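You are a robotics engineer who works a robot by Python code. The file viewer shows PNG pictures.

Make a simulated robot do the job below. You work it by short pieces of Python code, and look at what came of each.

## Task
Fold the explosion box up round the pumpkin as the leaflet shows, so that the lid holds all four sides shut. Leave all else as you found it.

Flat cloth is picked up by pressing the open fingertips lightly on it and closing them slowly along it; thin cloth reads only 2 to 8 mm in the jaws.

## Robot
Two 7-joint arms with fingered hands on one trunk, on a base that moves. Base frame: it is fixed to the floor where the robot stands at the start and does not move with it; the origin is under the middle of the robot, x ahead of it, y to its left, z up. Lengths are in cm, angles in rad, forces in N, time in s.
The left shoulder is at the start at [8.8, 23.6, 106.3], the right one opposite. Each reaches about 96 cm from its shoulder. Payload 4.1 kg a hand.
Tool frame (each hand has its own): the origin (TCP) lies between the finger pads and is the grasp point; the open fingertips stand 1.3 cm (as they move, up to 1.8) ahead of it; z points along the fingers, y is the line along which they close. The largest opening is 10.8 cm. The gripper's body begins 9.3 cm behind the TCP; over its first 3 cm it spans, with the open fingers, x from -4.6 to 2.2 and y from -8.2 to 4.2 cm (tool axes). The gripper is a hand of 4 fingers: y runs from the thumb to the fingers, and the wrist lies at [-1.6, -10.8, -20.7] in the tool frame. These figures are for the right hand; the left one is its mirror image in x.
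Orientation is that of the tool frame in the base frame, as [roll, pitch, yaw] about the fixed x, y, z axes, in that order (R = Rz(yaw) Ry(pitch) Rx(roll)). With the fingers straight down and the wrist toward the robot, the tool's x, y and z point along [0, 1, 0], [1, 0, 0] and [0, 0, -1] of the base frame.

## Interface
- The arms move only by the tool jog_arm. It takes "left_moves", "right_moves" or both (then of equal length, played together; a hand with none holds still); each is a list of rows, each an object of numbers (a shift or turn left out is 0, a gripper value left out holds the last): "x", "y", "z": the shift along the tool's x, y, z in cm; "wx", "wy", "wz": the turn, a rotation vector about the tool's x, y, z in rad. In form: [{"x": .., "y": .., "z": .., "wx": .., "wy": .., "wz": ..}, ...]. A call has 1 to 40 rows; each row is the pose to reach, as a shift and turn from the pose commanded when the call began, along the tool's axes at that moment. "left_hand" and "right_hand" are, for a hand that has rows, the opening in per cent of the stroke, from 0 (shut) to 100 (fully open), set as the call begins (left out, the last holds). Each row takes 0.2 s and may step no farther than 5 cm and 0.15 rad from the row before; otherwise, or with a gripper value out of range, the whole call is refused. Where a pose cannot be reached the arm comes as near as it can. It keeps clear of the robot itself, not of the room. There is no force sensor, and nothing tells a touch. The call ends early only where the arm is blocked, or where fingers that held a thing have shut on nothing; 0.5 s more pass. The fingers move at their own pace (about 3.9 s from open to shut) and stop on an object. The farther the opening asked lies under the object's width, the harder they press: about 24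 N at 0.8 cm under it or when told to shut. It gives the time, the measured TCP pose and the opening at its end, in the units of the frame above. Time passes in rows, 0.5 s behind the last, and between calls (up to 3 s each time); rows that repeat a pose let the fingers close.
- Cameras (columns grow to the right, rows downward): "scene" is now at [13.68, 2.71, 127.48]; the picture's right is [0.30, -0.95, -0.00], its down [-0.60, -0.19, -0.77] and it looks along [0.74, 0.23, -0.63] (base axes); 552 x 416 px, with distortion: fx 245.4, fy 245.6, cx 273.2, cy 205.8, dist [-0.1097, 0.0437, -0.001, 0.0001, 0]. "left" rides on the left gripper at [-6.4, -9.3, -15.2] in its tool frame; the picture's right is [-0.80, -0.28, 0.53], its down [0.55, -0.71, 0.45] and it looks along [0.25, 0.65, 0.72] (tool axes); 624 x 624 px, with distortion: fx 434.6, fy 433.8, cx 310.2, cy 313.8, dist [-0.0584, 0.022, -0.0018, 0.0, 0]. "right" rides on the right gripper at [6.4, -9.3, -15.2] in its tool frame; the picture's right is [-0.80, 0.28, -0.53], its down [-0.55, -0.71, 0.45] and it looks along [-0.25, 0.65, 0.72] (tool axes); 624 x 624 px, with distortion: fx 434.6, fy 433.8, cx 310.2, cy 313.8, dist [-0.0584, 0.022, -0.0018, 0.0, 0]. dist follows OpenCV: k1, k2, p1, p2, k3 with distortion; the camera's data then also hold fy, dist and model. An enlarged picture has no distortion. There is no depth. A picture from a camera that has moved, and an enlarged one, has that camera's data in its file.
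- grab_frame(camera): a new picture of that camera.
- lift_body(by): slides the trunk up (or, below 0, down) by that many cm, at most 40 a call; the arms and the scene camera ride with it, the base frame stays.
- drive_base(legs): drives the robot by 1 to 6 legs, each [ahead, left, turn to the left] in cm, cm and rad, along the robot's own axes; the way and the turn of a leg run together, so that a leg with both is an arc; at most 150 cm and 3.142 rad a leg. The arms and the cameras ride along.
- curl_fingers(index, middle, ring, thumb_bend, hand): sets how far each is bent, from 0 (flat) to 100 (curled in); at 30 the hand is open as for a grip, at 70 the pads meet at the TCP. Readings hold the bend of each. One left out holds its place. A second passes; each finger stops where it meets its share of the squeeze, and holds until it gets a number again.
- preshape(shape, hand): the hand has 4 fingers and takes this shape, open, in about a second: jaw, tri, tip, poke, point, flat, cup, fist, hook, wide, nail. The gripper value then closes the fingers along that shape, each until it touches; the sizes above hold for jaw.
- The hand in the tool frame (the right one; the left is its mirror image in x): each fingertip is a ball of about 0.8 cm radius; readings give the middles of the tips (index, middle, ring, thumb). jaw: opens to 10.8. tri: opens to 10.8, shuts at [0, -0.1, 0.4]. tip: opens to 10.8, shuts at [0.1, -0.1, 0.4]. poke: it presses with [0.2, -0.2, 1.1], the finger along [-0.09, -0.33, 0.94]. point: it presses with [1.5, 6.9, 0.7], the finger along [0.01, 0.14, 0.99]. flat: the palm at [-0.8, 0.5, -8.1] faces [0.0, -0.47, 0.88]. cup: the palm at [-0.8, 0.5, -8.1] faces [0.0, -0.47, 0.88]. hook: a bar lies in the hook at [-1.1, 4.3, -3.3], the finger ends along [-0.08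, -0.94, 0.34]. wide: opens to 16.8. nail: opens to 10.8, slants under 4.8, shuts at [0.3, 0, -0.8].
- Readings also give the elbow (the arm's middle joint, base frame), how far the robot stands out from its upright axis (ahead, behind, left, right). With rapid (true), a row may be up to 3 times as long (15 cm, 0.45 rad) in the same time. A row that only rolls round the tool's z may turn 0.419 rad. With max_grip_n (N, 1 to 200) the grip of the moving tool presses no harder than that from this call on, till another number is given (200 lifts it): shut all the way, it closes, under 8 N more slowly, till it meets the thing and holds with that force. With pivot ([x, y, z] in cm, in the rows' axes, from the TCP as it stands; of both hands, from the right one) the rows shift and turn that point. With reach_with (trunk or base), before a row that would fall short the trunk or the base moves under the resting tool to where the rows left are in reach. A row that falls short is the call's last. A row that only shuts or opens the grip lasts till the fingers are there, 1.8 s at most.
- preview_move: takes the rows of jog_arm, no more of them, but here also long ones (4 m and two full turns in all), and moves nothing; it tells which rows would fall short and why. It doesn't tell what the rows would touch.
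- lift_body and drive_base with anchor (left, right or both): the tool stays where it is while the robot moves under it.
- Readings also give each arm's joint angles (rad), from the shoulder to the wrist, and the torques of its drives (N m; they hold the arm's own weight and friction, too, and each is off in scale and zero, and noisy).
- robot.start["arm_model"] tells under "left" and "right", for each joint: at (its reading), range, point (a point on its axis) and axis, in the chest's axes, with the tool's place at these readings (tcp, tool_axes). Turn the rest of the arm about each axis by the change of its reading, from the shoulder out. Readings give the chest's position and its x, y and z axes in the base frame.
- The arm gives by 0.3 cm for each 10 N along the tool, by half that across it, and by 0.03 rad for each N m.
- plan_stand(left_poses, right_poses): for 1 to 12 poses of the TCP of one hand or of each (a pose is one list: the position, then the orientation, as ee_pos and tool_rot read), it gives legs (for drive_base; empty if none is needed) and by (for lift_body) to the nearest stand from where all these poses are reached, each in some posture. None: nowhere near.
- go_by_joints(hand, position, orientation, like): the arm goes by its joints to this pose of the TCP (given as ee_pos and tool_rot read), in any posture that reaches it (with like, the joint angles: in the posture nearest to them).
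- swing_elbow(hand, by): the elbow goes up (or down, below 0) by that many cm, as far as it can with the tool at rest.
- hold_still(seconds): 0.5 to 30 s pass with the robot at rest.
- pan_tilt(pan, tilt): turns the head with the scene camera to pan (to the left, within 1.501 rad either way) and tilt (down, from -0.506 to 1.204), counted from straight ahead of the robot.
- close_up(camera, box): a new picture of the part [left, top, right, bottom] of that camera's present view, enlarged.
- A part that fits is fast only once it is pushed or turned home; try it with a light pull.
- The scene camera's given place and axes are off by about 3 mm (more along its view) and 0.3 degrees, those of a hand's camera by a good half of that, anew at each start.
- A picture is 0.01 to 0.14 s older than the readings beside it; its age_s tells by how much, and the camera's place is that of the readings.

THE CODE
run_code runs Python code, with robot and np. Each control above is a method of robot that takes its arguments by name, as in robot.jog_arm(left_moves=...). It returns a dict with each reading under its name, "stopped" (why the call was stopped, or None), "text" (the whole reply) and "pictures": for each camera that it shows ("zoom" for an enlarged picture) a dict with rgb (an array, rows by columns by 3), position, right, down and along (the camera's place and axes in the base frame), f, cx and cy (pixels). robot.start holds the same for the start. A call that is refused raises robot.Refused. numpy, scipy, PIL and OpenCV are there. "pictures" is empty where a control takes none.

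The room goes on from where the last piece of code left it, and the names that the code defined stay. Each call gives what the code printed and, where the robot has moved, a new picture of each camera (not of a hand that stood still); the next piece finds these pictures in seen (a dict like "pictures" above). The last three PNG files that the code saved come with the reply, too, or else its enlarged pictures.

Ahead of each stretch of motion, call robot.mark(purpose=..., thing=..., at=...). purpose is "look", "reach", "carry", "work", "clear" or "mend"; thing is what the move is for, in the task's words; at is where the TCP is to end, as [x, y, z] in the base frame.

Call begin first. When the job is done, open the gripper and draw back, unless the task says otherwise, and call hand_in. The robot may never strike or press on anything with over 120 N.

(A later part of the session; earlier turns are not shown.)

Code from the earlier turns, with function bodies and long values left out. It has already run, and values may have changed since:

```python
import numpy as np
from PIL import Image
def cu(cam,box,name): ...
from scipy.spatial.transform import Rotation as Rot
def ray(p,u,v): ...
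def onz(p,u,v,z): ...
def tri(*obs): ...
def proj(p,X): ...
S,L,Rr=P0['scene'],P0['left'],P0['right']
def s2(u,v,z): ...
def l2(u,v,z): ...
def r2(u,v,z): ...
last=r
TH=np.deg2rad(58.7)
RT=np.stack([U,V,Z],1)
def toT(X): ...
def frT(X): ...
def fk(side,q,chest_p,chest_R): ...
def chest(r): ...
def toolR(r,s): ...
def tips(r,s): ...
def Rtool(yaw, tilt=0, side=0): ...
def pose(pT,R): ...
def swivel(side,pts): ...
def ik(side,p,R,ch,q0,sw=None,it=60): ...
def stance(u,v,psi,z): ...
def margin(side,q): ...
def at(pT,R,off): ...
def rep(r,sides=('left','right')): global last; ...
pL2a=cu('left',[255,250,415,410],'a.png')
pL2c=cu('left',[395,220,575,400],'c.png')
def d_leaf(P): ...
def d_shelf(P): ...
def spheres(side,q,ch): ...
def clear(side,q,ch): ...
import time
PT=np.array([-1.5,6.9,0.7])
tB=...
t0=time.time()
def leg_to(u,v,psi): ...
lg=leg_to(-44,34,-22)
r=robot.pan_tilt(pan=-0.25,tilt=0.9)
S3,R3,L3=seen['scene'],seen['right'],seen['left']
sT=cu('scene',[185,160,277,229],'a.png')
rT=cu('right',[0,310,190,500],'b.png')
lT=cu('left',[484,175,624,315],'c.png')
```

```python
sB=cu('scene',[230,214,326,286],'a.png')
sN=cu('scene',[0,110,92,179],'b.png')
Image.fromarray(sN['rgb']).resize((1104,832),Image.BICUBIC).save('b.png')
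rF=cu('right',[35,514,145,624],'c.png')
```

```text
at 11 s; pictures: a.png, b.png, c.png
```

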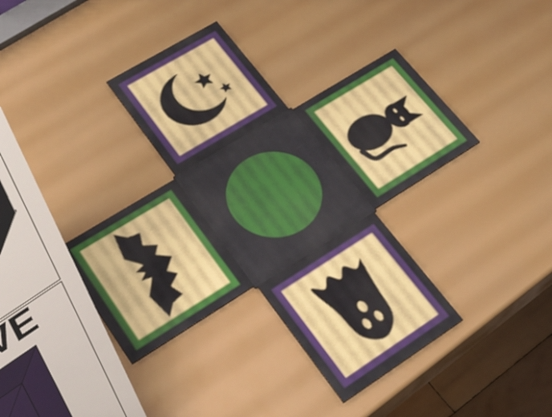

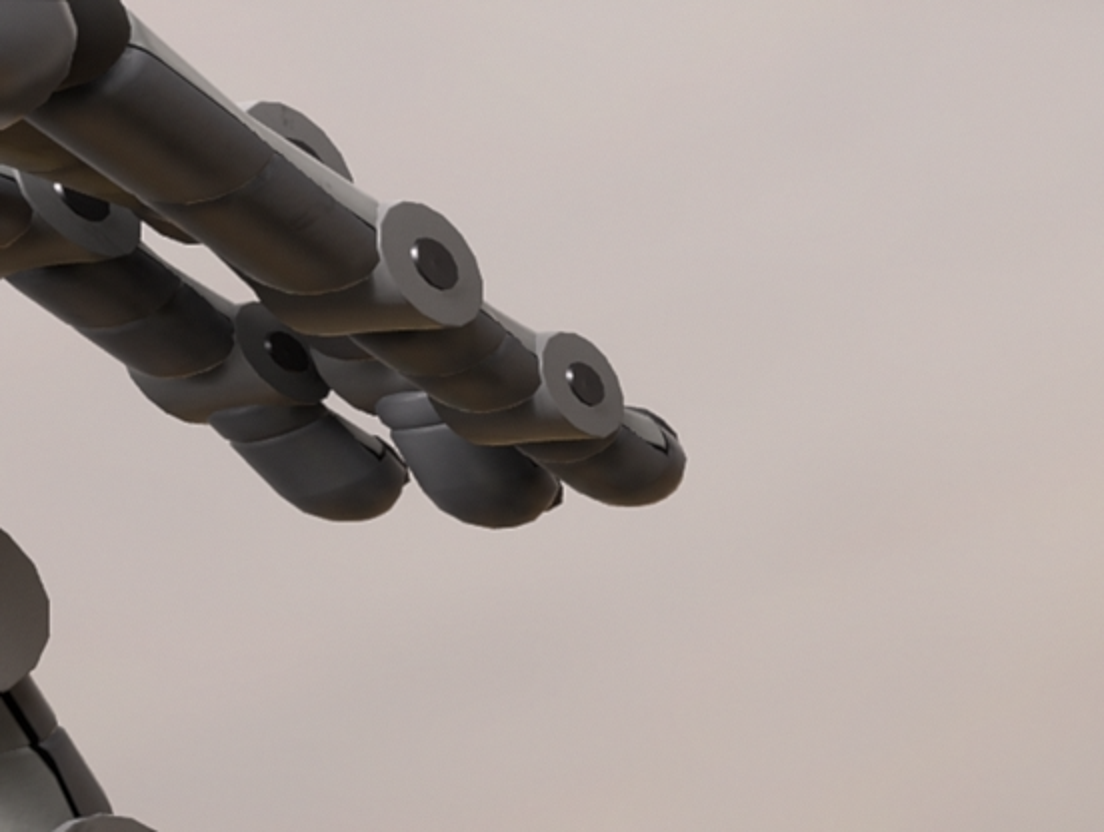

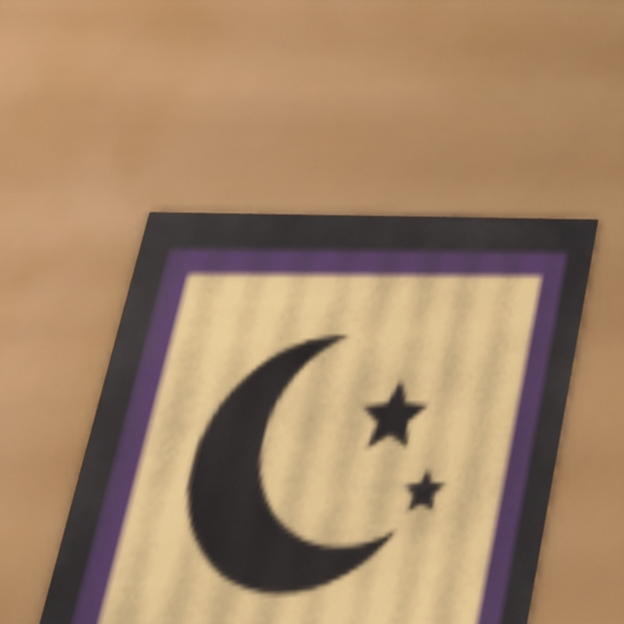

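```python
def T3(n,*o):
    X,e=tri(*o);print(n,toT(X),e);return toT(X)
T3('stem top',(sT,101.5,217),(rT,96,132),(lT,191,402),(pL2a,115,455))
T3('stem top RL',(rT,96,132),(lT,191,402))
T3('pump c',(sT,111,246),(rT,88.5,164),(lT,206,444.5),(pL2a,149,477))
print('pump dia',88/sT['f']*np.linalg.norm(frT([31,11,80])-sT['position']),170/lT['f']*((frT([31,11,80])-lT['position'])@lT['along']))
T3('knob top',(sT,283,141),(rT,434,274),(lT,529,112))
T3('knob top RL',(rT,434,274),(lT,529,112))
T3('knob c',(sT,282.5,153),(rT,426,284),(lT,530,136))
T3('skirt FL',(sT,165.5,218),(rT,234,163),(lT,243,361),(pL2a,159,408))
T3('skirt FR',(sT,315,123),(rT,566,217),(lT,472,69))
T3('skirt NL',(sT,264,341),(rT,145,510))
T3('skirt NR',(sT,432,245),(rT,528,529),(pL2a,418,154))
T3('band top FL',(sT,190,187),(rT,286,177),(lT,304,285),(pL2a,152,346))
T3('band top NL',(sT,266,277),(rT,224,440),(lT,602,380),(pL2a,322,331))
T3('band bot NL',(sT,267,289),(rT,220,448),(lT,601,403),(pL2a,334,344))
T3('band top NR',(sT,395,207),(rT,516,461),(pL2a,349,152))
T3('moon L',(sB,107,82),(rF,150,212))
T3('moon R',(sB,217,22),(rF,598,220),(pL2c,38,244))
T3('cat F',(sB,395,49),(pL2c,207,92),(Rr,99,118))
T3('cat N',(sB,480,142),(pL2c,379,67),(Rr,135,189))
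T3('ghost R',(sB,463,320),(pL2c,579,193),(Rr,77,289))
T3('ghost L',(sB,344,402),(pL2c,584,367))
T3('green',(sB,273.5,194.5),(pL2c,277,298),(L,422.5,207))
for z in (76.8,77.2):
    print([toT(onz(sB,*q,z))[:2] for q in [(107,82),(217,22),(395,49),(480,142),(463,320),(344,402),(133,363),(273.5,194.5)]])
```

```text
stem top [30.39 11.97 83.1 ] [0.39, 0.15, 0.06, 0.44]
stem top RL [30.42 11.91 82.96] [0.1, 0.1]
pump c [30.27 12.04 80.49] [0.41, 0.16, 0.08, 0.44]
pump dia 5.827358117098558 5.843643371569603
knob top [25.94  1.13 86.38] [0.14, 0.08, 0.22]
knob top RL [25.84  1.25 86.8 ] [0.12, 0.12]
knob c [25.9   1.24 85.43] [0.16, 0.1, 0.19]
skirt FL [32.04  7.69 78.45] [0.4, 0.22, 0.08, 0.49]
skirt FR [31.12 -4.09 80.54] [0.45, 0.41, 0.08]
skirt NL [19.4   7.63 77.96] [0.09, 0.09]
skirt NR [19.42 -4.82 78.7 ] [0.38, 0.21, 0.51]
band top FL [30.41  6.07 81.92] [0.43, 0.21, 0.08, 0.54]
band top NL [21.13  6.02 81.96] [0.4, 0.21, 0.12, 0.49]
band bot NL [21.16  6.07 80.76] [0.37, 0.26, 0.1, 0.49]
band top NR [21.11 -3.3  82.01] [0.43, 0.18, 0.56]
moon L [11.35  4.29 77.09] [0.08, 0.08]
moon R [11.04 -3.86 77.82] [0.49, 0.19, 0.58]
cat F [  2.71 -11.72  77.73] [0.62, 0.47, 0.18]
cat N [ -5.48 -11.36  77.62] [0.65, 0.49, 0.17]
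ghost R [-13.26  -2.86  77.44] [0.64, 0.48, 0.19]
ghost L [-12.69   4.76  75.74] [0.49, 0.49]
green [-0.67  0.72 77.49] [0.68, 0.36, 0.33]
[array([11.55,  4.28]), array([11.1 , -4.02]), array([  2.49, -11.9 ]), array([ -5.87, -11.54]), array([-13.74,  -2.89]), array([-13.32,   5.43]), array([-4.63, 13.3 ]), array([-1.09,  0.77])]
[array([11.32,  4.4 ]), array([10.87, -3.85]), array([  2.3 , -11.69]), array([ -6.01, -11.34]), array([-13.84,  -2.73]), array([-13.42,   5.54]), array([-4.78, 13.37]), array([-1.25,  0.9 ])]
at 11 s; pictures: none, as the robot has not moved
```

```python
st_=T3('stem top',(sT,101.5,217),(rT,96,132),(lT,191,402))
T3('stem base',(sT,104,228),(rT,95,146),(lT,194.5,419))
pc_=T3('pump c',(sT,111,246),(rT,88.5,164),(lT,206,444.5))
T3('skirt FL',(sT,165.5,218),(rT,234,163),(lT,243,361))
T3('band top FL',(sT,190,187),(rT,286,177),(lT,304,285))
T3('band top NL',(sT,266,277),(rT,224,440),(lT,602,380))
T3('band bot NL',(sT,267,289),(rT,220,448),(lT,601,403))
T3('band top FR',(rT,547,222),(lT,472,69))
T3('rail',(sT,46,246),(rT,10,72),(lT,70,493))
print([toT(onz(rT,*q,77.9)) for q in [(234,163),(566,217),(145,510),(528,529)]])
print([toT(onz(rT,*q,81.8)) for q in [(286,177),(547,222),(224,440),(516,461)]])
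def ang(p,a,b): return np.arccos(ray(p,*a)[1]@ray(p,*b)[1])
for p,a,b in ((sT,(67,247),(155,245)),(lT,(120,445),(292,445))): print('pump dia',ang(p,a,b)*np.linalg.norm(frT(pc_)-p['position']))
for p,a,b in ((sT,(263,153),(302,153)),(lT,(485,136),(575,136)),(rT,(389,287),(464,281))): print('knob dia',ang(p,a,b)*np.linalg.norm(frT([25.9,1.2,85.4])-p['position']))
print('leaflet corner',toT(onz(sT,207,298,104)),toT(onz(S3,259,296.5,77.1)))
print('shelf',toT(onz(S3,324,303,0)), toT(onz(S3,390,179,77.1)))
def seg(p0,R0,p1,R1,n,ease=False):
    rv=Rot.from_matrix(R0.T@R1).as_rotvec();o=[]
    for i in range(1,n+1):
        a=i/n
        if ease: a=0.5*a+0.5*(a*a*(3-2*a))
        o.append((p0*(1-a)+p1*a,R0@Rot.from_rotvec(rv*a).as_matrix()))
    return o
def cur(s): return np.array(last[s+'_ee_pos']),toolR(last,s)
def sim(s,path,every=1,q=None,ch=None):
    q=np.array(last[s+'_joint angles']) if q is None else q;ch=ch or chest(last)
    for i,(p,R) in enumerate(path):
        q,e,pts=ik(s,p,R,ch,q)
        if i%every==0 or i==len(path)-1: print(i,toT(p).round(1),'e',round(e,1),'m',round(margin(s,q),2),'sw',round(np.rad2deg(swivel(s,pts))),clear(s,q,ch),'elb',toT(pts[3]).round(0),q)
    return q
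pth=seg(*cur('right'),frT([29,10.5,91]),Rtool(0),8)+seg(frT([29,10.5,91]),Rtool(0),frT([30.3,12,80.3]),Rtool(0),3)
sim('right',pth)
print()
sim('right',pth,ch=(chest(last)[0]-[0,0,8],chest(last)[1]))
```

```text
stem top [30.51 11.92 82.61] [0.17, 0.05, 0.21]
stem base [30.52 11.95 81.55] [0.19, 0.14, 0.23]
pump c [30.37 11.99 80.  ] [0.19, 0.06, 0.24]
skirt FL [32.19  7.6  77.87] [0.17, 0.11, 0.22]
band top FL [30.57  5.95 81.29] [0.17, 0.09, 0.2]
band top NL [21.18  5.93 81.43] [0.13, 0.13, 0.23]
band bot NL [21.19  5.97 80.23] [0.14, 0.16, 0.2]
band top FR [30.52 -3.52 81.45] [0.21, 0.21]
rail [33.67 15.15 79.06] [0.16, 0.06, 0.21]
[array([32.06,  7.57, 77.9 ]), array([32.08, -5.16, 77.9 ]), array([19.37,  7.55, 77.9 ]), array([19.4 , -5.16, 77.9 ])]
[array([30.28,  5.95, 81.8 ]), array([30.16, -3.44, 81.8 ]), array([20.97,  5.94, 81.8 ]), array([21.  , -3.44, 81.8 ])]
pump dia 5.346744751618003
pump dia 5.222946977174556
knob dia 2.3671724950184485
knob dia 2.279080868574333
knob dia 2.3678731406098867
leaflet corner [  4.32  15.06 104.  ] [-10.83  15.38  77.1 ]
shelf [-15.94 -24.91   0.  ] [ -4.44 -57.74  77.1 ]
0 [ 17.1   0.9 114.8] e 0.0 m 0.67 sw 37 (23.6, 1.2) elb [-18. -15. 150.] [ 1.96  0.79 -1.89  1.57 -1.71  0.89 -1.89]
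1 [ 18.8   2.3 111.4] e 0.0 m 0.67 sw 37 (20.9, 2.3) elb [-15. -14. 147.] [ 1.91  0.72 -1.89  1.51 -1.75  0.83 -1.9 ]
2 [ 20.5   3.7 108. ] e 0.0 m 0.67 sw 37 (18.5, 3.6) elb [-13. -13. 145.] [ 1.85  0.66 -1.89  1.44 -1.78  0.78 -1.93]
3 [ 22.2   5.  104.6] e 0.0 m 0.67 sw 37 (16.0, 5.3) elb [-12. -11. 142.] [ 1.79  0.59 -1.89  1.36 -1.79  0.73 -1.97]
4 [ 23.9   6.4 101.2] e 0.0 m 0.67 sw 37 (13.8, 7.2) elb [-10. -10. 139.] [ 1.73  0.51 -1.89  1.26 -1.8   0.68 -2.03]
5 [25.6  7.8 97.8] e 0.0 m 0.68 sw 35 (12.2, 9.1) elb [ -9.  -8. 136.] [ 1.66  0.44 -1.88  1.14 -1.78  0.63 -2.13]
6 [27.3  9.1 94.4] e 0.0 m 0.7 sw 33 (11.4, 11.1) elb [ -8.  -7. 132.] [ 1.59  0.36 -1.87  1.01 -1.74  0.59 -2.26]
7 [29.  10.5 91. ] e 0.0 m 0.56 sw 29 (10.7, 13.3) elb [ -7.  -5. 128.] [ 1.5   0.28 -1.83  0.84 -1.67  0.55 -2.44]
8 [29.4 11.  87.4] e 0.0 m 0.49 sw 27 (8.6, 14.9) elb [ -7.  -3. 125.] [ 1.43  0.21 -1.83  0.72 -1.66  0.51 -2.51]
9 [29.9 11.5 83.9] e 0.0 m 0.38 sw 23 (6.3, 16.8) elb [ -8.  -1. 121.] [ 1.35  0.14 -1.8   0.57 -1.62  0.49 -2.63]
10 [30.3 12.  80.3] e 0.0 m 0.15 sw 15 (3.5, 19.9) elb [ -9.   3. 117.] [ 1.25  0.03 -1.73  0.34 -1.54  0.46 -2.85]

0 [ 17.1   0.9 114.8] e 0.0 m 0.72 sw 34 (23.6, 1.2) elb [-20. -15. 145.] [ 2.05  0.84 -1.84  1.53 -1.57  0.97 -2.04]
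1 [ 18.8   2.3 111.4] e 0.0 m 0.72 sw 35 (20.9, 2.0) elb [-18. -14. 143.] [ 2.    0.78 -1.85  1.49 -1.6   0.91 -2.05]
2 [ 20.5   3.7 108. ] e 0.0 m 0.72 sw 35 (18.5, 3.0) elb [-16. -13. 141.] [ 1.94  0.72 -1.85  1.44 -1.63  0.86 -2.06]
3 [ 22.2   5.  104.6] e 0.0 m 0.71 sw 35 (16.0, 4.3) elb [-14. -12. 138.] [ 1.89  0.65 -1.85  1.38 -1.65  0.81 -2.09]
4 [ 23.9   6.4 101.2] e 0.0 m 0.72 sw 35 (13.8, 5.9) elb [-12. -11. 136.] [ 1.83  0.59 -1.85  1.3  -1.67  0.76 -2.14]
5 [25.6  7.8 97.8] e 0.0 m 0.72 sw 34 (12.2, 7.7) elb [-10.  -9. 133.] [ 1.77  0.52 -1.85  1.21 -1.67  0.71 -2.21]
6 [27.3  9.1 94.4] e 0.0 m 0.7 sw 32 (11.4, 9.6) elb [ -9.  -8. 129.] [ 1.7   0.44 -1.83  1.1  -1.65  0.66 -2.3 ]
7 [29.  10.5 91. ] e 0.0 m 0.57 sw 30 (10.6, 11.6) elb [ -8.  -6. 126.] [ 1.63  0.36 -1.81  0.97 -1.62  0.63 -2.43]
8 [29.4 11.  87.4] e 0.0 m 0.56 sw 29 (8.7, 13.0) elb [ -7.  -5. 123.] [ 1.57  0.31 -1.82  0.89 -1.63  0.59 -2.44]
9 [29.9 11.5 83.9] e 0.0 m 0.52 sw 28 (6.8, 14.4) elb [ -7.  -3. 120.] [ 1.51  0.25 -1.83  0.8  -1.64  0.56 -2.48]
10 [30.3 12.  80.3] e 0.0 m 0.45 sw 26 (5.2, 16.0) elb [ -7.  -2. 117.] [ 1.44  0.18 -1.82  0.68 -1.62  0.53 -2.55]
at 11 s; pictures: none, as the robot has not moved
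```

```python
cmd={s:cur(s) for s in ('left','right')}
def sync():
    for s in ('left','right'): cmd[s]=cur(s)
def rows(s,path):
    p0,R0=cmd[s];o=[]
    for p,R in path:
        d=R0.T@(p-p0);w=Rot.from_matrix(R0.T@R).as_rotvec()
        o.append(dict(x=float(d[0]),y=float(d[1]),z=float(d[2]),wx=float(w[0]),wy=float(w[1]),wz=float(w[2])))
    return o
def go(left=None,right=None,lh=None,rh=None,**kw):
    n=max(len(left or []),len(right or []))
    P={}
    for s,p,h in (('left',left,lh),('right',right,rh)):
        if p:
            p=list(p)+[p[-1]]*(n-len(p));P[s]=p;kw[s+'_moves']=rows(s,p)
            if h is not None: kw[s+'_hand']=h
    r=robot.jog_arm(**kw)
    rep(r,tuple(P))
    for s in P:
        if r['stopped']: cmd[s]=cur(s)
        else: cmd[s]=P[s][-1]
        print('  ',s,'err',(np.array(r[s+'_ee_pos'])-P[s][-1][0])@RT,'rot',Rot.from_matrix(P[s][-1][1].T@toolR(r,s)).as_rotvec().round(3).tolist(),'tips',r[s+'_fingertips'],'tq',r[s+'_joint torques'])
    if r['stopped']: print(r['text'][:400])
    return r
def smooth(s,wps,step=3.0,rstep=0.12,blend=4.0,start=None,end_slow=True):
    # rounded polyline through waypoints, eased at both ends
    W=[start or cmd[s]]+list(wps)
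    dense=[W[0]]
    for a,b in zip(W[:-1],W[1:]):
        Ln=max(np.linalg.norm(b[0]-a[0])/step,np.linalg.norm(Rot.from_matrix(a[1].T@b[1]).as_rotvec())/rstep)
        dense+=seg(*a,*b,max(2,int(np.ceil(Ln*20))))
    Pp=np.array([d[0] for d in dense]);N=len(Pp);k=int(blend/step*20)
    Ps=np.array([Pp[i-min(k,i,N-1-i):i+min(k,i,N-1-i)+1].mean(0) for i in range(N)])
    n=int(np.ceil((N-1)/20))+2
    w=np.ones(n);w[0]=0.4;w[-1]=0.3
    if n>4: w[1]=0.8;w[-2]=0.65
    c=np.cumsum(w)/w.sum()
    return [(Ps[int(round(a*(N-1)))],dense[int(round(a*(N-1)))][1]) for a in c]
def mark(purpose,thing,pT): robot.mark(purpose=purpose,thing=thing,at=[float(round(x,1)) for x in frT(pT)])
mark('reach','pumpkin',[30.4,12,80.5])
r=robot.preshape(shape='tri',hand='right');rep(r,('right',))
pth=smooth('right',[(frT([29.5,11.5,97]),Rtool(0))])
r=go(right=pth,rh=75)
r=robot.lift_body(by=-8);rep(r);sync()
print(r['chest position'],r['right_fingertips'])
```

```text
t 11.5 stopped None
right tcpT [ 15.34  -0.41 118.18] y [ 0.92 -0.38 -0.  ] z [-0. -0. -1.] w 10.51 elbT [-20.3 -16.2 151.8] q [2.023, 0.862, -1.888, 1.627, -1.677, 0.942, -1.876]
t 15.1 stopped None
right tcpT [29.69 11.65 97.13] y [ 1. -0. -0.] z [-0.  0. -1.] w 8.25 elbT [ -7.7  -5.2 132.2] q [1.595, 0.33, -1.791, 0.932, -1.667, 0.627, -2.41]
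   right err [0.19 0.15 0.13] rot [0.001, 0.002, 0.003] tips [[0.94, 4.8, 0.43], [-0.87, 4.75, 0.38], [-2.67, -0.82, -5.95], [-0.42, -4.86, 0.27]] tq [34.23, 11.4, 6.04, -5.96, 0.72, -0.51, -0.14]
t 16.7 stopped None
left tcpT [ 13.96  40.38 116.92] y [ 0.92 -0.39 -0.  ] z [-0. -0. -1.] w 10.77 elbT [  2.1  77.  126.9] q [0.979, 1.438, -0.377, 2.159, -1.758, 1.609, -2.236]
right tcpT [29.66 11.52 89.19] y [ 1. -0. -0.] z [-0.  0. -1.] w 8.25 elbT [ -7.6  -5.2 124.6] q [1.604, 0.328, -1.812, 0.93, -1.648, 0.616, -2.41]
[28.8, -1.51, 122.45] [[0.94, 4.8, 0.43], [-0.87, 4.75, 0.38], [-2.67, -0.82, -5.95], [-0.42, -4.86, 0.27]]
at 17 s; pictures: scene, right, left
```

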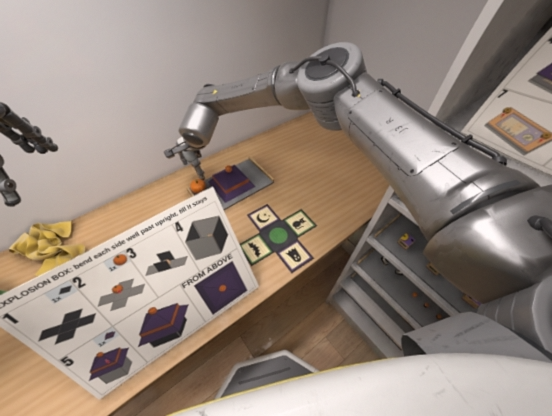

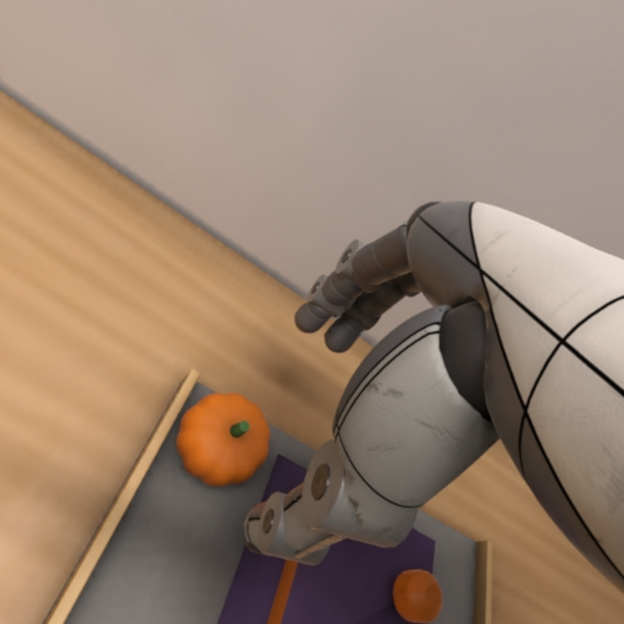

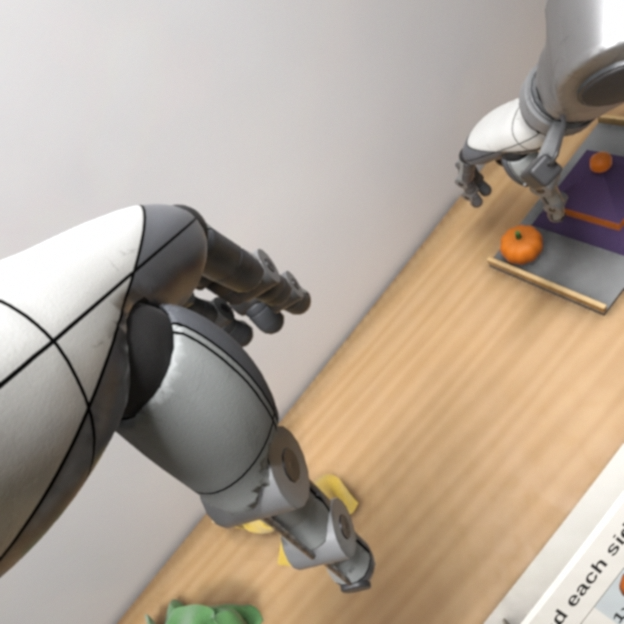

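```python
R4,L4,S4=seen['right'],seen['left'],seen['scene']
print(proj(R4,[frT([30.45,11.95,79.8]),frT([30.5,11.92,82.6]),frT([25.8,1.2,85.4])]))
T3('stem',(R4,243,427),(L4,518.5,234),(rT,96,132))
T3('c',(R4,223.5,439),(L4,521,244),(rT,88.5,164))
print(toT(onz(R4,223.5,439,79.8)),toT(onz(R4,243,427,82.6)))
p=cu('left',[450,140,580,270],'a.png')
print(proj(p,tips(last,'right')))
Image.fromarray(p['rgb']).resize((1248,1248),Image.BICUBIC).save('a.png')
```

```text
[[217.66 431.93]
 [237.6  418.89]
 [404.7  585.52]]
stem [30.28 11.82 82.94] [0.32, 0.24, 0.09]
c [30.09 11.92 80.77] [0.33, 0.37, 0.08]
[30.24 11.44 79.8 ] [30.25 11.45 82.6 ]
[[137.49 291.09]
 [180.3  238.42]
 [374.01  52.11]
 [516.96 347.17]]
at 17 s; pictures: a.png
```

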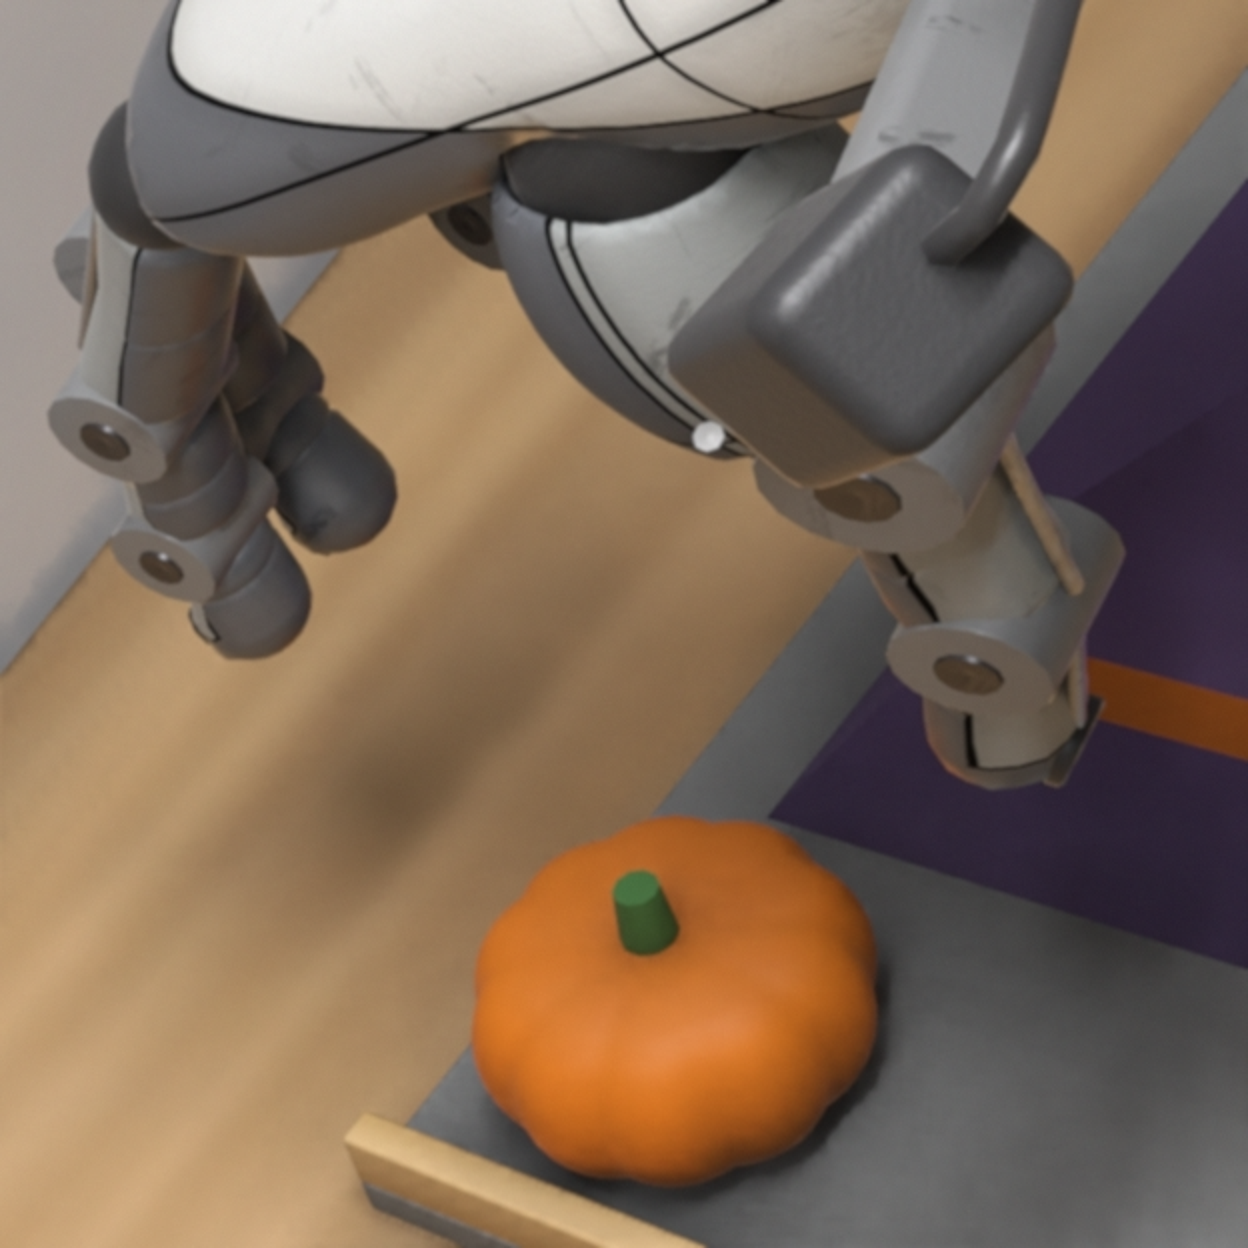

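```python
G=frT([30.35,11.85,80.05])
r=go(right=smooth('right',[(G+[0,0,4],Rtool(0)),(G,Rtool(0))],step=2.0,blend=2))
r=go(right=[cmd['right']]*5,rh=35,max_grip_n=8)
if 4<r['right_width']<6:
    mark('carry','pumpkin',[-1.2,0.85,79.6])
    r=go(right=smooth('right',[(G+[0,0,5],Rtool(0))],step=2.0))
```

```text
t 18.6 stopped None
right tcpT [30.39 11.86 79.96] y [ 1. -0. -0.] z [-0.  0. -1.] w 8.25 elbT [ -7.5  -1.9 116.8] q [1.442, 0.197, -1.812, 0.7, -1.653, 0.531, -2.519]
   right err [ 0.04  0.01 -0.09] rot [0.003, 0.002, 0.003] tips [[0.94, 4.8, 0.43], [-0.87, 4.75, 0.38], [-2.67, -0.82, -5.95], [-0.42, -4.86, 0.27]] tq [33.32, 9.79, 5.35, -4.62, 0.65, -0.66, -0.09]
t 21.1 stopped None
right tcpT [30.42 11.75 80.02] y [ 1. -0.  0.] z [ 0.  0. -1.] w 3.74 elbT [ -7.3  -2.1 117.1] q [1.443, 0.199, -1.813, 0.705, -1.656, 0.529, -2.51]
   right err [ 0.07 -0.1  -0.03] rot [-0.001, 0.002, 0.003] tips [[1.05, 2.42, 0.42], [-0.91, 2.84, 0.44], [-2.74, -0.5, -7.1], [-0.07, -2.69, 0.32]] tq [30.4, 7.5, 5.02, -3.53, 0.67, 0.2, -0.19]
at 21 s; pictures: scene, right
```

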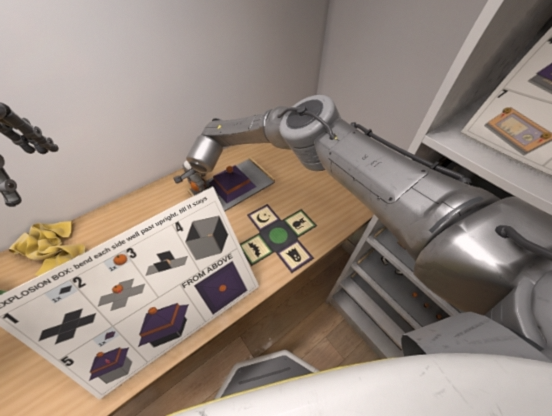

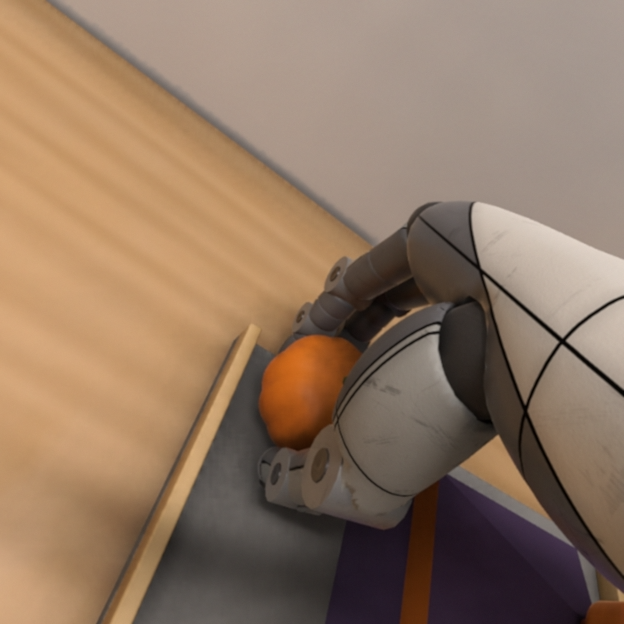

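```python
p=cu('left',[460,170,580,290],'a.png');l5=p
print(proj(p,tips(last,'right')),proj(p,frT([30.45,11.95,79.8])))
r5=cu('right',[230,280,450,500],'b.png')
s5=cu('scene',[160,145,252,214],'c.png')
```

```text
[[226.13 400.06]
 [257.08 340.16]
 [368.18 141.53]
 [428.26 430.72]] [[324.32 401.04]]
at 21 s; pictures: a.png, b.png, c.png
```

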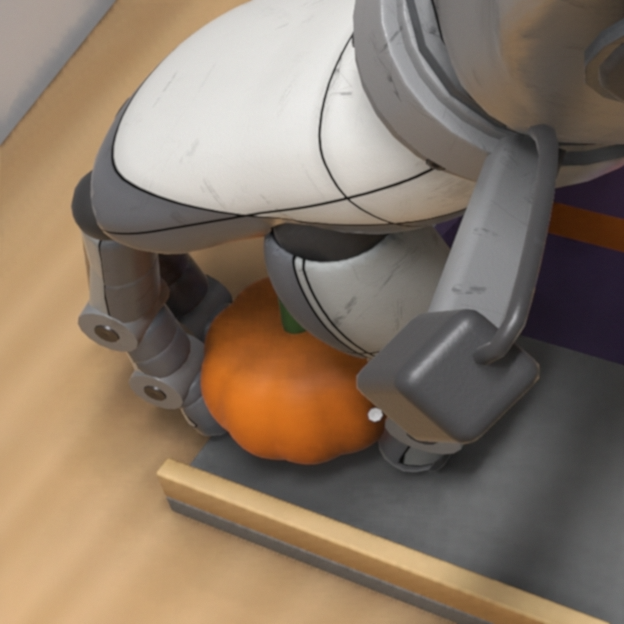

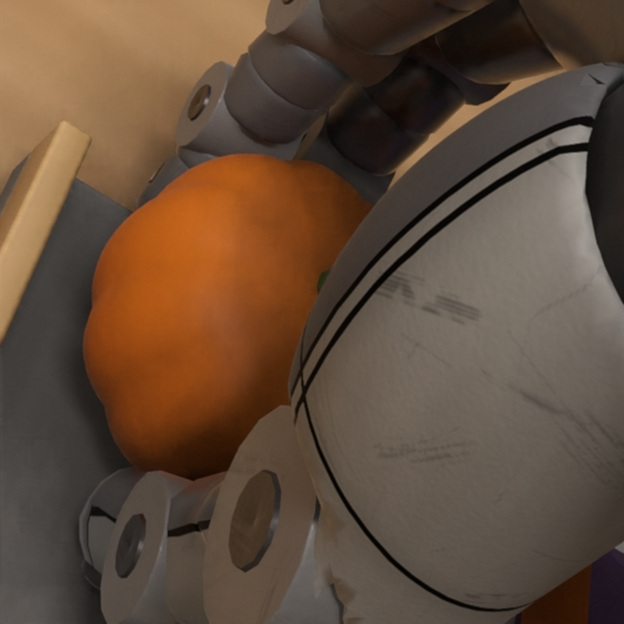

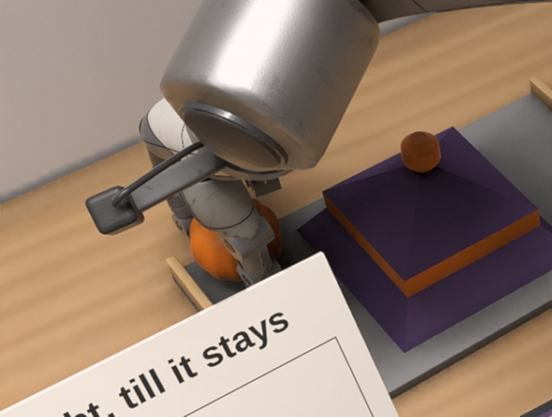

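```python
c=T3('c',(l5,305,370),(r5,243,317),(s5,236,238))
print(proj(l5,[frT(c),frT(c)+[0,0,1.8],frT(c)+[0,0,2.8]]),proj(r5,[frT(c),frT(c)+[0,0,1.8]]))
def d_shelf(P):
    P=np.atleast_2d(P);du=P[:,0]+15.8;dv=P[:,1]+23.0
    return np.where((du<0)&(dv<0),np.maximum(du,dv),np.hypot(np.maximum(du,0),np.maximum(dv,0)))
LA=np.array([-11.0,77.1]);LB=np.array([4.2,104.0])
tB={'right':{'box':(frT([-1,1,80]),Rtool(-15)),'top':(frT([-1,1,95]),Rtool(-15)),'F':(frT([11,0,78]),Rtool(0,10)),'Fe':(frT([-2,0,84]),Rtool(0,10)),'hold':at([-1,-7,77.2],Rtool(-20),PT*[-1,1,1]),'Rt':(frT([-1,-11,78]),Rtool(-90,15))},
    'left':{'hold':at([-3,7,77.2],Rtool(-15),PT),'N':(frT([-13,1,78]),Rtool(0,-15)),'Lf':(frT([0,10,78]),Rtool(90,10)),'Lfend':(frT([-1,0,84]),Rtool(70,0))}}
for st in [(-50,40,-25,122),(-52,38,-30,122),(-50,42,-20,122),(-54,36,-30,120),(-48,42,-30,122),(-54,40,-22,118)]:
    ch=stance(*st);print(st)
    for s in tB:
        for n,(p,R) in tB[s].items():
            q,e,pts=ik(s,p,R,ch,last[s+'_joint angles'],np.deg2rad(30 if s=='right' else 20),it=30)
            print('  ',s,n,round(e,1),round(float(margin(s,q)),2),clear(s,q,ch),round(q[3],2))
```

```text
c [31.22 11.45 80.08] [0.06, 0.19, 0.22]
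[[307.47 371.09]
 [295.12 331.69]
 [288.01 309.  ]] [[230.88 314.86]
 [295.99 276.18]]
(-50, 40, -25, 122)
   right box 0.0 0.41 (6.1, -0.7) 1.74
   right top 0.0 0.64 (11.9, -1.4) 1.87
   right F 0.0 0.11 (6.4, 6.4) 0.98
   right Fe 0.0 0.64 (10.2, -1.6) 1.62
   right hold 0.0 0.29 (13.5, -5.0) 1.84
   right Rt 0.0 0.75 (16.0, 0.8) 1.23
   left hold 0.0 0.51 (0.4, 26.8) 1.59
   left N 0.0 0.14 (10.9, 14.8) 1.1
   left Lf 0.0 0.44 (0.2, 24.6) 0.72
   left Lfend 21.7 0.03 (13.6, 13.2) 0.09
(-52, 38, -30, 122)
   right box 0.0 0.49 (6.1, 0.1) 1.6
   right top 0.0 0.77 (11.9, -1.0) 1.74
   right F 2.6 0.03 (6.4, 8.7) 0.78
   right Fe 0.0 0.58 (10.2, -0.9) 1.49
   right hold 0.0 0.35 (13.5, -4.8) 1.74
   right Rt 0.0 0.73 (16.0, 2.1) 1.07
   left hold 0.0 0.47 (0.4, 26.8) 1.71
   left N 0.0 0.3 (10.9, 14.8) 1.26
   left Lf 0.0 0.47 (0.2, 24.6) 0.9
   left Lfend 0.0 0.14 (9.4, 11.5) 0.2
(-50, 42, -20, 122)
   right box 0.0 0.39 (6.1, -0.4) 1.79
   right top 0.0 0.59 (11.9, -0.9) 1.92
   right F 0.0 0.14 (6.4, 6.2) 1.06
   right Fe 0.0 0.61 (10.2, -1.1) 1.67
   right hold 0.0 0.29 (13.5, -4.2) 1.87
   right Rt 0.0 0.79 (16.0, 1.1) 1.28
   left hold 0.0 0.44 (0.4, 26.8) 1.44
   left N 2.1 0.03 (9.7, 15.0) 0.91
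   left Lf 0.0 0.19 (0.2, 24.6) 0.36
   left Lfend 23.0 0.03 (11.8, 19.7) 0.06
(-54, 36, -30, 120)
   right box 0.0 0.55 (6.1, -0.3) 1.57
   right top 0.0 0.81 (11.9, -1.4) 1.69
   right F 2.8 0.03 (6.5, 8.7) 0.73
   right Fe 0.0 0.58 (10.2, -1.4) 1.46
   right hold 0.0 0.41 (13.5, -5.6) 1.73
   right Rt 0.0 0.72 (16.0, 1.6) 1.04
   left hold 0.0 0.47 (0.4, 26.8) 1.78
   left N 0.0 0.27 (10.0, 14.8) 1.38
   left Lf 0.0 0.45 (0.2, 24.6) 0.98
   left Lfend 0.0 0.19 (9.4, 11.5) 0.42
(-48, 42, -30, 122)
   right box 0.0 0.44 (6.1, 0.7) 1.7
   right top 0.0 0.67 (11.9, 0.1) 1.84
   right F 1.0 0.03 (6.4, 8.2) 0.94
   right Fe 0.0 0.53 (10.2, 0.1) 1.58
   right hold 0.0 0.33 (13.5, -3.2) 1.79
   right Rt 0.0 0.75 (16.0, 2.7) 1.18
   left hold 0.0 0.53 (0.4, 26.8) 1.6
   left N 0.0 0.16 (10.9, 14.8) 1.08
   left Lf 0.0 0.46 (0.2, 24.6) 0.81
   left Lfend 19.2 0.03 (13.3, 11.8) 0.1
(-54, 40, -22, 118)
   right box 0.0 0.55 (6.1, -0.1) 1.69
   right top 0.0 0.72 (11.9, -0.4) 1.79
   right F 0.2 0.03 (6.4, 7.4) 0.92
   right Fe 0.0 0.53 (10.2, -0.8) 1.57
   right hold 0.0 0.43 (13.5, -4.6) 1.82
   right Rt 0.0 0.75 (16.0, 1.6) 1.18
   left hold 0.0 0.56 (0.4, 26.8) 1.56
   left N 0.0 0.19 (10.9, 14.8) 1.12
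   left Lf 0.0 0.38 (0.2, 24.6) 0.56
   left Lfend 25.6 0.03 (14.8, 13.8) 0.08
at 21 s; pictures: none, as the robot has not moved
```

```python
tB={'right':{'box':(frT([-1,1,79]),Rtool(-15)),'top':(frT([-1,1,95]),Rtool(-15)),'F':(frT([11,0,78]),Rtool(-3,10)),'Fe':(frT([-2,0,84]),Rtool(-3,10)),'hold':(frT([-1,-7,78]),Rtool(20,20)),'hold2':(frT([-1,-7,78]),Rtool(-10,20,20)),'hold3':(frT([-1,-7,78]),Rtool(-10,20,-20)),'Rt':(frT([-1,-11,78]),Rtool(-90,15)),'Rte':(frT([-1,1,84]),Rtool(-90,25))},
    'left':{'hold':at([-3,7,77.2],Rtool(-15),PT),'N':(frT([-13,1,78]),Rtool(0,-15)),'Lf':(frT([0,10,78]),Rtool(90,10)),'Lfend':(frT([-1,0,84]),Rtool(50,10))}}
for st in [(-50,42,-25,121),(-50,46,-28,120)]:
    ch=stance(*st);print(st)
    for s in tB:
        for n,(p,R) in tB[s].items():
            o=[]
            for sw in ((30,45,60) if s=='right' else (15,35)):
                q,e,pts=ik(s,p,R,ch,last[s+'_joint angles'],np.deg2rad(sw),it=30)
                o.append((float(round(e,1)),round(float(margin(s,q)),2),clear(s,q,ch)))
            print('  ',s,n,o,toT(pts[5]).round(0))
```

```text
(-50, 42, -25, 121)
   right box [(0.0, 0.43, (5.7, 0.5)), (0.0, 0.39, (5.7, 3.6)), (0.0, 0.29, (5.7, 8.0))] [-12.   2. 100.]
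   right top [(0.0, 0.66, (11.9, -0.1)), (0.0, 0.45, (11.9, 3.8)), (0.0, 0.2, (11.9, 9.1))] [-12.   2. 116.]
   right F [(0.0, 0.14, (6.2, 7.6)), (0.7, 0.03, (6.2, 9.8)), (18.1, 0.03, (7.4, 12.8))] [  5.  -0. 102.]
   right Fe [(0.0, 0.63, (9.8, -0.2)), (0.0, 0.42, (9.8, 2.9)), (0.0, 0.14, (9.8, 7.3))] [ -9.  -1. 106.]
   right hold [(18.0, 0.03, (13.2, 1.2)), (25.0, 0.03, (13.7, 3.3)), (37.6, 0.03, (15.5, 6.5))] [  1. -11. 103.]
   right hold2 [(15.4, 0.03, (20.0, -0.5)), (25.2, 0.03, (22.5, 1.0)), (34.9, 0.03, (25.2, 3.1))] [ -4. -18.  99.]
   right hold3 [(0.0, 0.64, (6.0, 3.7)), (0.0, 0.46, (6.0, 6.4)), (0.0, 0.18, (6.0, 10.3))] [ -3.  -0. 100.]
   right Rt [(0.0, 0.76, (16.0, 2.2)), (0.0, 0.43, (16.0, 4.5)), (0.0, 0.11, (16.0, 7.9))] [ -3.  -6. 101.]
   right Rte [(0.0, 0.69, (8.8, 3.7)), (0.0, 0.37, (8.8, 6.9)), (0.0, 0.08, (8.8, 11.2))] [ -3.   2. 107.]
   left hold [(0.0, 0.49, (0.4, 26.8)), (0.0, 0.47, (0.4, 26.8))] [-19.  15.  99.]
   left N [(0.0, 0.12, (10.9, 14.8)), (0.0, 0.06, (10.9, 14.8))] [-29.   3.  95.]
   left Lf [(0.0, 0.38, (0.2, 24.6)), (0.0, 0.35, (0.2, 24.6))] [ -2.   3. 100.]
   left Lfend [(0.0, 0.15, (8.0, 15.7)), (0.0, 0.13, (8.0, 15.7))] [ -7.  -4. 106.]
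(-50, 46, -28, 120)
   right box [(0.0, 0.54, (5.7, 3.6)), (0.0, 0.5, (5.7, 6.4)), (0.0, 0.29, (5.7, 10.4))] [-12.   2. 100.]
   right top [(0.0, 0.76, (11.9, 3.3)), (0.0, 0.43, (11.9, 7.0)), (0.0, 0.16, (11.9, 11.9))] [-12.   2. 116.]
   right F [(4.3, 0.03, (6.4, 11.6)), (10.2, 0.03, (7.1, 13.3)), (24.8, 0.03, (9.0, 16.1))] [  6.  -1. 102.]
   right Fe [(0.0, 0.41, (9.8, 3.3)), (0.0, 0.37, (9.8, 6.2)), (0.8, 0.03, (9.5, 10.2))] [ -9.  -1. 106.]
   right hold [(24.5, 0.03, (13.7, 5.7)), (31.1, 0.03, (15.0, 7.5)), (40.1, 0.03, (16.3, 10.1))] [  1. -11. 103.]
   right hold2 [(19.8, 0.03, (21.0, 3.5)), (27.0, 0.03, (23.0, 3.5)), (33.5, 0.03, (24.4, 4.8))] [ -3. -17. 100.]
   right hold3 [(0.0, 0.49, (6.0, 7.2)), (0.0, 0.46, (6.0, 9.6)), (0.0, 0.16, (6.0, 13.0))] [ -3.  -0. 100.]
   right Rt [(0.0, 0.76, (16.0, 6.1)), (0.0, 0.42, (16.0, 8.2)), (0.0, 0.1, (16.0, 11.1))] [ -3.  -6. 101.]
   right Rte [(0.0, 0.69, (8.8, 7.0)), (0.0, 0.37, (8.8, 10.0)), (0.0, 0.07, (8.8, 13.9))] [ -3.   2. 107.]
   left hold [(0.0, 0.53, (0.4, 26.8)), (0.0, 0.46, (0.4, 26.8))] [-19.  15.  99.]
   left N [(0.0, 0.09, (10.9, 14.8)), (0.0, 0.04, (10.9, 14.8))] [-29.   3.  95.]
   left Lf [(0.0, 0.31, (0.2, 24.6)), (0.0, 0.28, (0.2, 24.6))] [ -2.   3. 100.]
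   left Lfend [(16.3, 0.03, (11.0, 15.9)), (23.2, 0.03, (15.1, 12.2))] [-10.  -6. 114.]
at 21 s; pictures: none, as the robot has not moved
```

```python
mark('carry','pumpkin',[-1.2,0.85,79])
pth=smooth('right',[(frT([30.3,11.8,88.5]),Rtool(0)),(frT([21,4,90]),Rtool(0)),(frT([8,0.8,87]),Rtool(-5))],step=2.8,blend=3)
sim('right',pth,every=2)
r=go(right=pth)
```

```text
0 [30.3 11.8 81.2] e 0.0 m 0.45 sw 25 (6.0, 15.2) elb [ -7.  -2. 117.] [ 1.45  0.2  -1.8   0.69 -1.63  0.54 -2.55]
2 [30.3 11.8 85.7] e 0.0 m 0.5 sw 27 (8.1, 13.9) elb [ -7.  -3. 121.] [ 1.53  0.26 -1.79  0.8  -1.63  0.59 -2.5 ]
4 [28.4 10.2 88.8] e 0.0 m 0.6 sw 30 (9.8, 10.9) elb [ -8.  -6. 124.] [ 1.59  0.36 -1.82  0.97 -1.67  0.6  -2.4 ]
6 [24.4  6.8 89.5] e 0.0 m 0.7 sw 34 (7.8, 6.3) elb [-10. -10. 127.] [ 1.63  0.5  -1.87  1.19 -1.76  0.57 -2.26]
8 [20.1  4.  89.7] e 0.0 m 0.65 sw 37 (4.8, 2.4) elb [-12. -14. 130.] [ 1.67  0.61 -1.91  1.38 -1.89  0.56 -2.11]
10 [15.4  2.6 88.7] e 0.0 m 0.64 sw 38 (2.7, -0.3) elb [-14. -16. 131.] [ 1.67  0.69 -1.92  1.57 -2.09  0.61 -1.86]
12 [10.4  1.4 87.5] e 0.0 m 0.59 sw 37 (3.8, -3.1) elb [-16. -19. 130.] [ 1.64  0.78 -1.91  1.76 -2.27  0.71 -1.69]
14 [ 8.   0.8 87. ] e 0.0 m 0.52 sw 37 (5.0, -4.3) elb [-18. -20. 130.] [ 1.62  0.82 -1.9   1.84 -2.34  0.75 -1.62]
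t 24.1 stopped stopped in row 13 (right hand): the arm was blocked; the commanded pose is now the measured one
right tcpT [14.63  2.48 88.53] y [ 1.   -0.04  0.01] z [ 0.01 -0.   -1.  ] w 3.75 elbT [-14.9 -16.9 130.4] q [1.655, 0.724, -1.901, 1.634, -2.168, 0.649, -1.806]
   right err [6.63 1.68 1.53] rot [-0.011, -0.002, -0.046] tips [[0.94, 2.34, 0.38], [-0.9, 2.65, 0.5], [-2.75, -0.67, -6.1], [-0.33, -3.05, 0.29]] tq [28.9, 10.48, 6.77, -3.6, 0.19, -0.28, 0.01]
t: 24.1
left_ee_pos: [51.71, 50.84, 116.89]
left_tool_rot: [-3.138, 0.002, 2.198]
left_width: 10.77
left_shape: jaw
left_bend: [30.0, 30.0, 30.0, 30.0]
left_fingertips: [[-0.91, 6.16, 0.33], [0.94, 6.16, 0.35], [2.74, 6.13, -0.05], [0.7, -6.08, 0.22]]
left_joint angles: [0.979, 1.436, -0.379, 2.155, -1.758, 1.607, -2.239]
left_joint torques: [14.51, 11.26, 8.16, -2.32, 0.09, -0.35, 0.02]
left_elbo
at 24 s; pictures: scene, right
```

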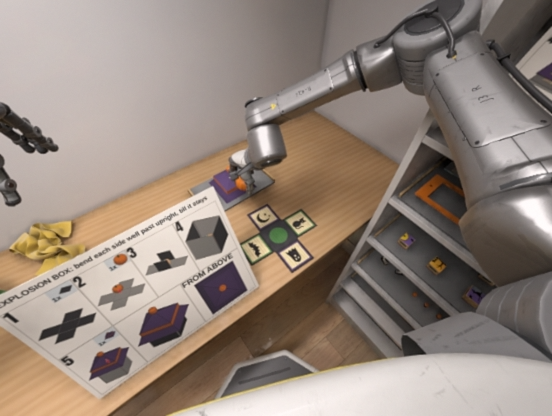

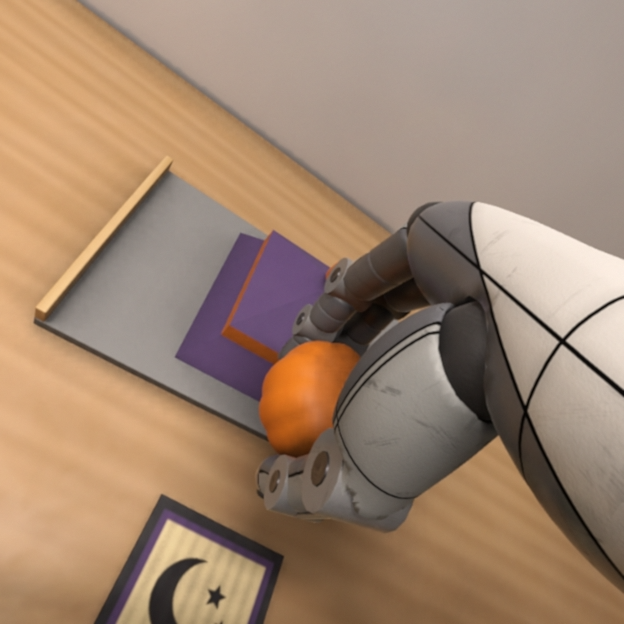

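```python
print(last['text'][400:])
p=cu('scene',[380,0,552,130],'a.png')
p=cu('scene',[350,150,552,320],'b.png')
print(clear('right',last['right_joint angles'],chest(last)))
Image.fromarray(np.hstack([S4['rgb'][150:340,340:552],seen['scene']['rgb'][150:340,340:552]])).resize((1272,570),Image.BICUBIC).save('c.png')
```

```text
w: [14.22, 59.73, 126.6]
right_ee_pos: [84.48, 31.74, 88.53]
right_tool_rot: [3.131, 0.002, 2.554]
right_width: 3.75
right_shape: tri
right_bend: [59.0, 56.0, 96.0, 55.0]
right_fingertips: [[0.94, 2.34, 0.38], [-0.9, 2.65, 0.5], [-2.75, -0.67, -6.1], [-0.33, -3.05, 0.29]]
right_joint angles: [1.655, 0.724, -1.901, 1.634, -2.168, 0.649, -1.806]
right_joint torques: [28.9, 10.48, 6.77, -3.6, 0.19, -0.28, 0.01]
right_elbow: [85.72, -3.62, 130.39]
right joints allow a turn about the tool's z of: [5.585, -0.349]
trunk travel left (down, up): [-73.1, 20.9]
robot x, y, heading: [28.42, -1.59, 0.627]
stands out: [71.7, 28.9, 66.4, 42.9]
chest position: [28.78, -1.41, 122.5]
chest axes: [[0.8094, 0.5872, -0.0037], [-0.5873, 0.8094, -0.0023], [0.0017, 0.004, 1.0]]
head pan, tilt: [-0.251, 0.901]
stopped in row 13 (right hand): the arm was blocked; the commanded pose is now the measured one
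(2.6, -1.3)
at 24 s; pictures: a.png, b.png, c.png
```

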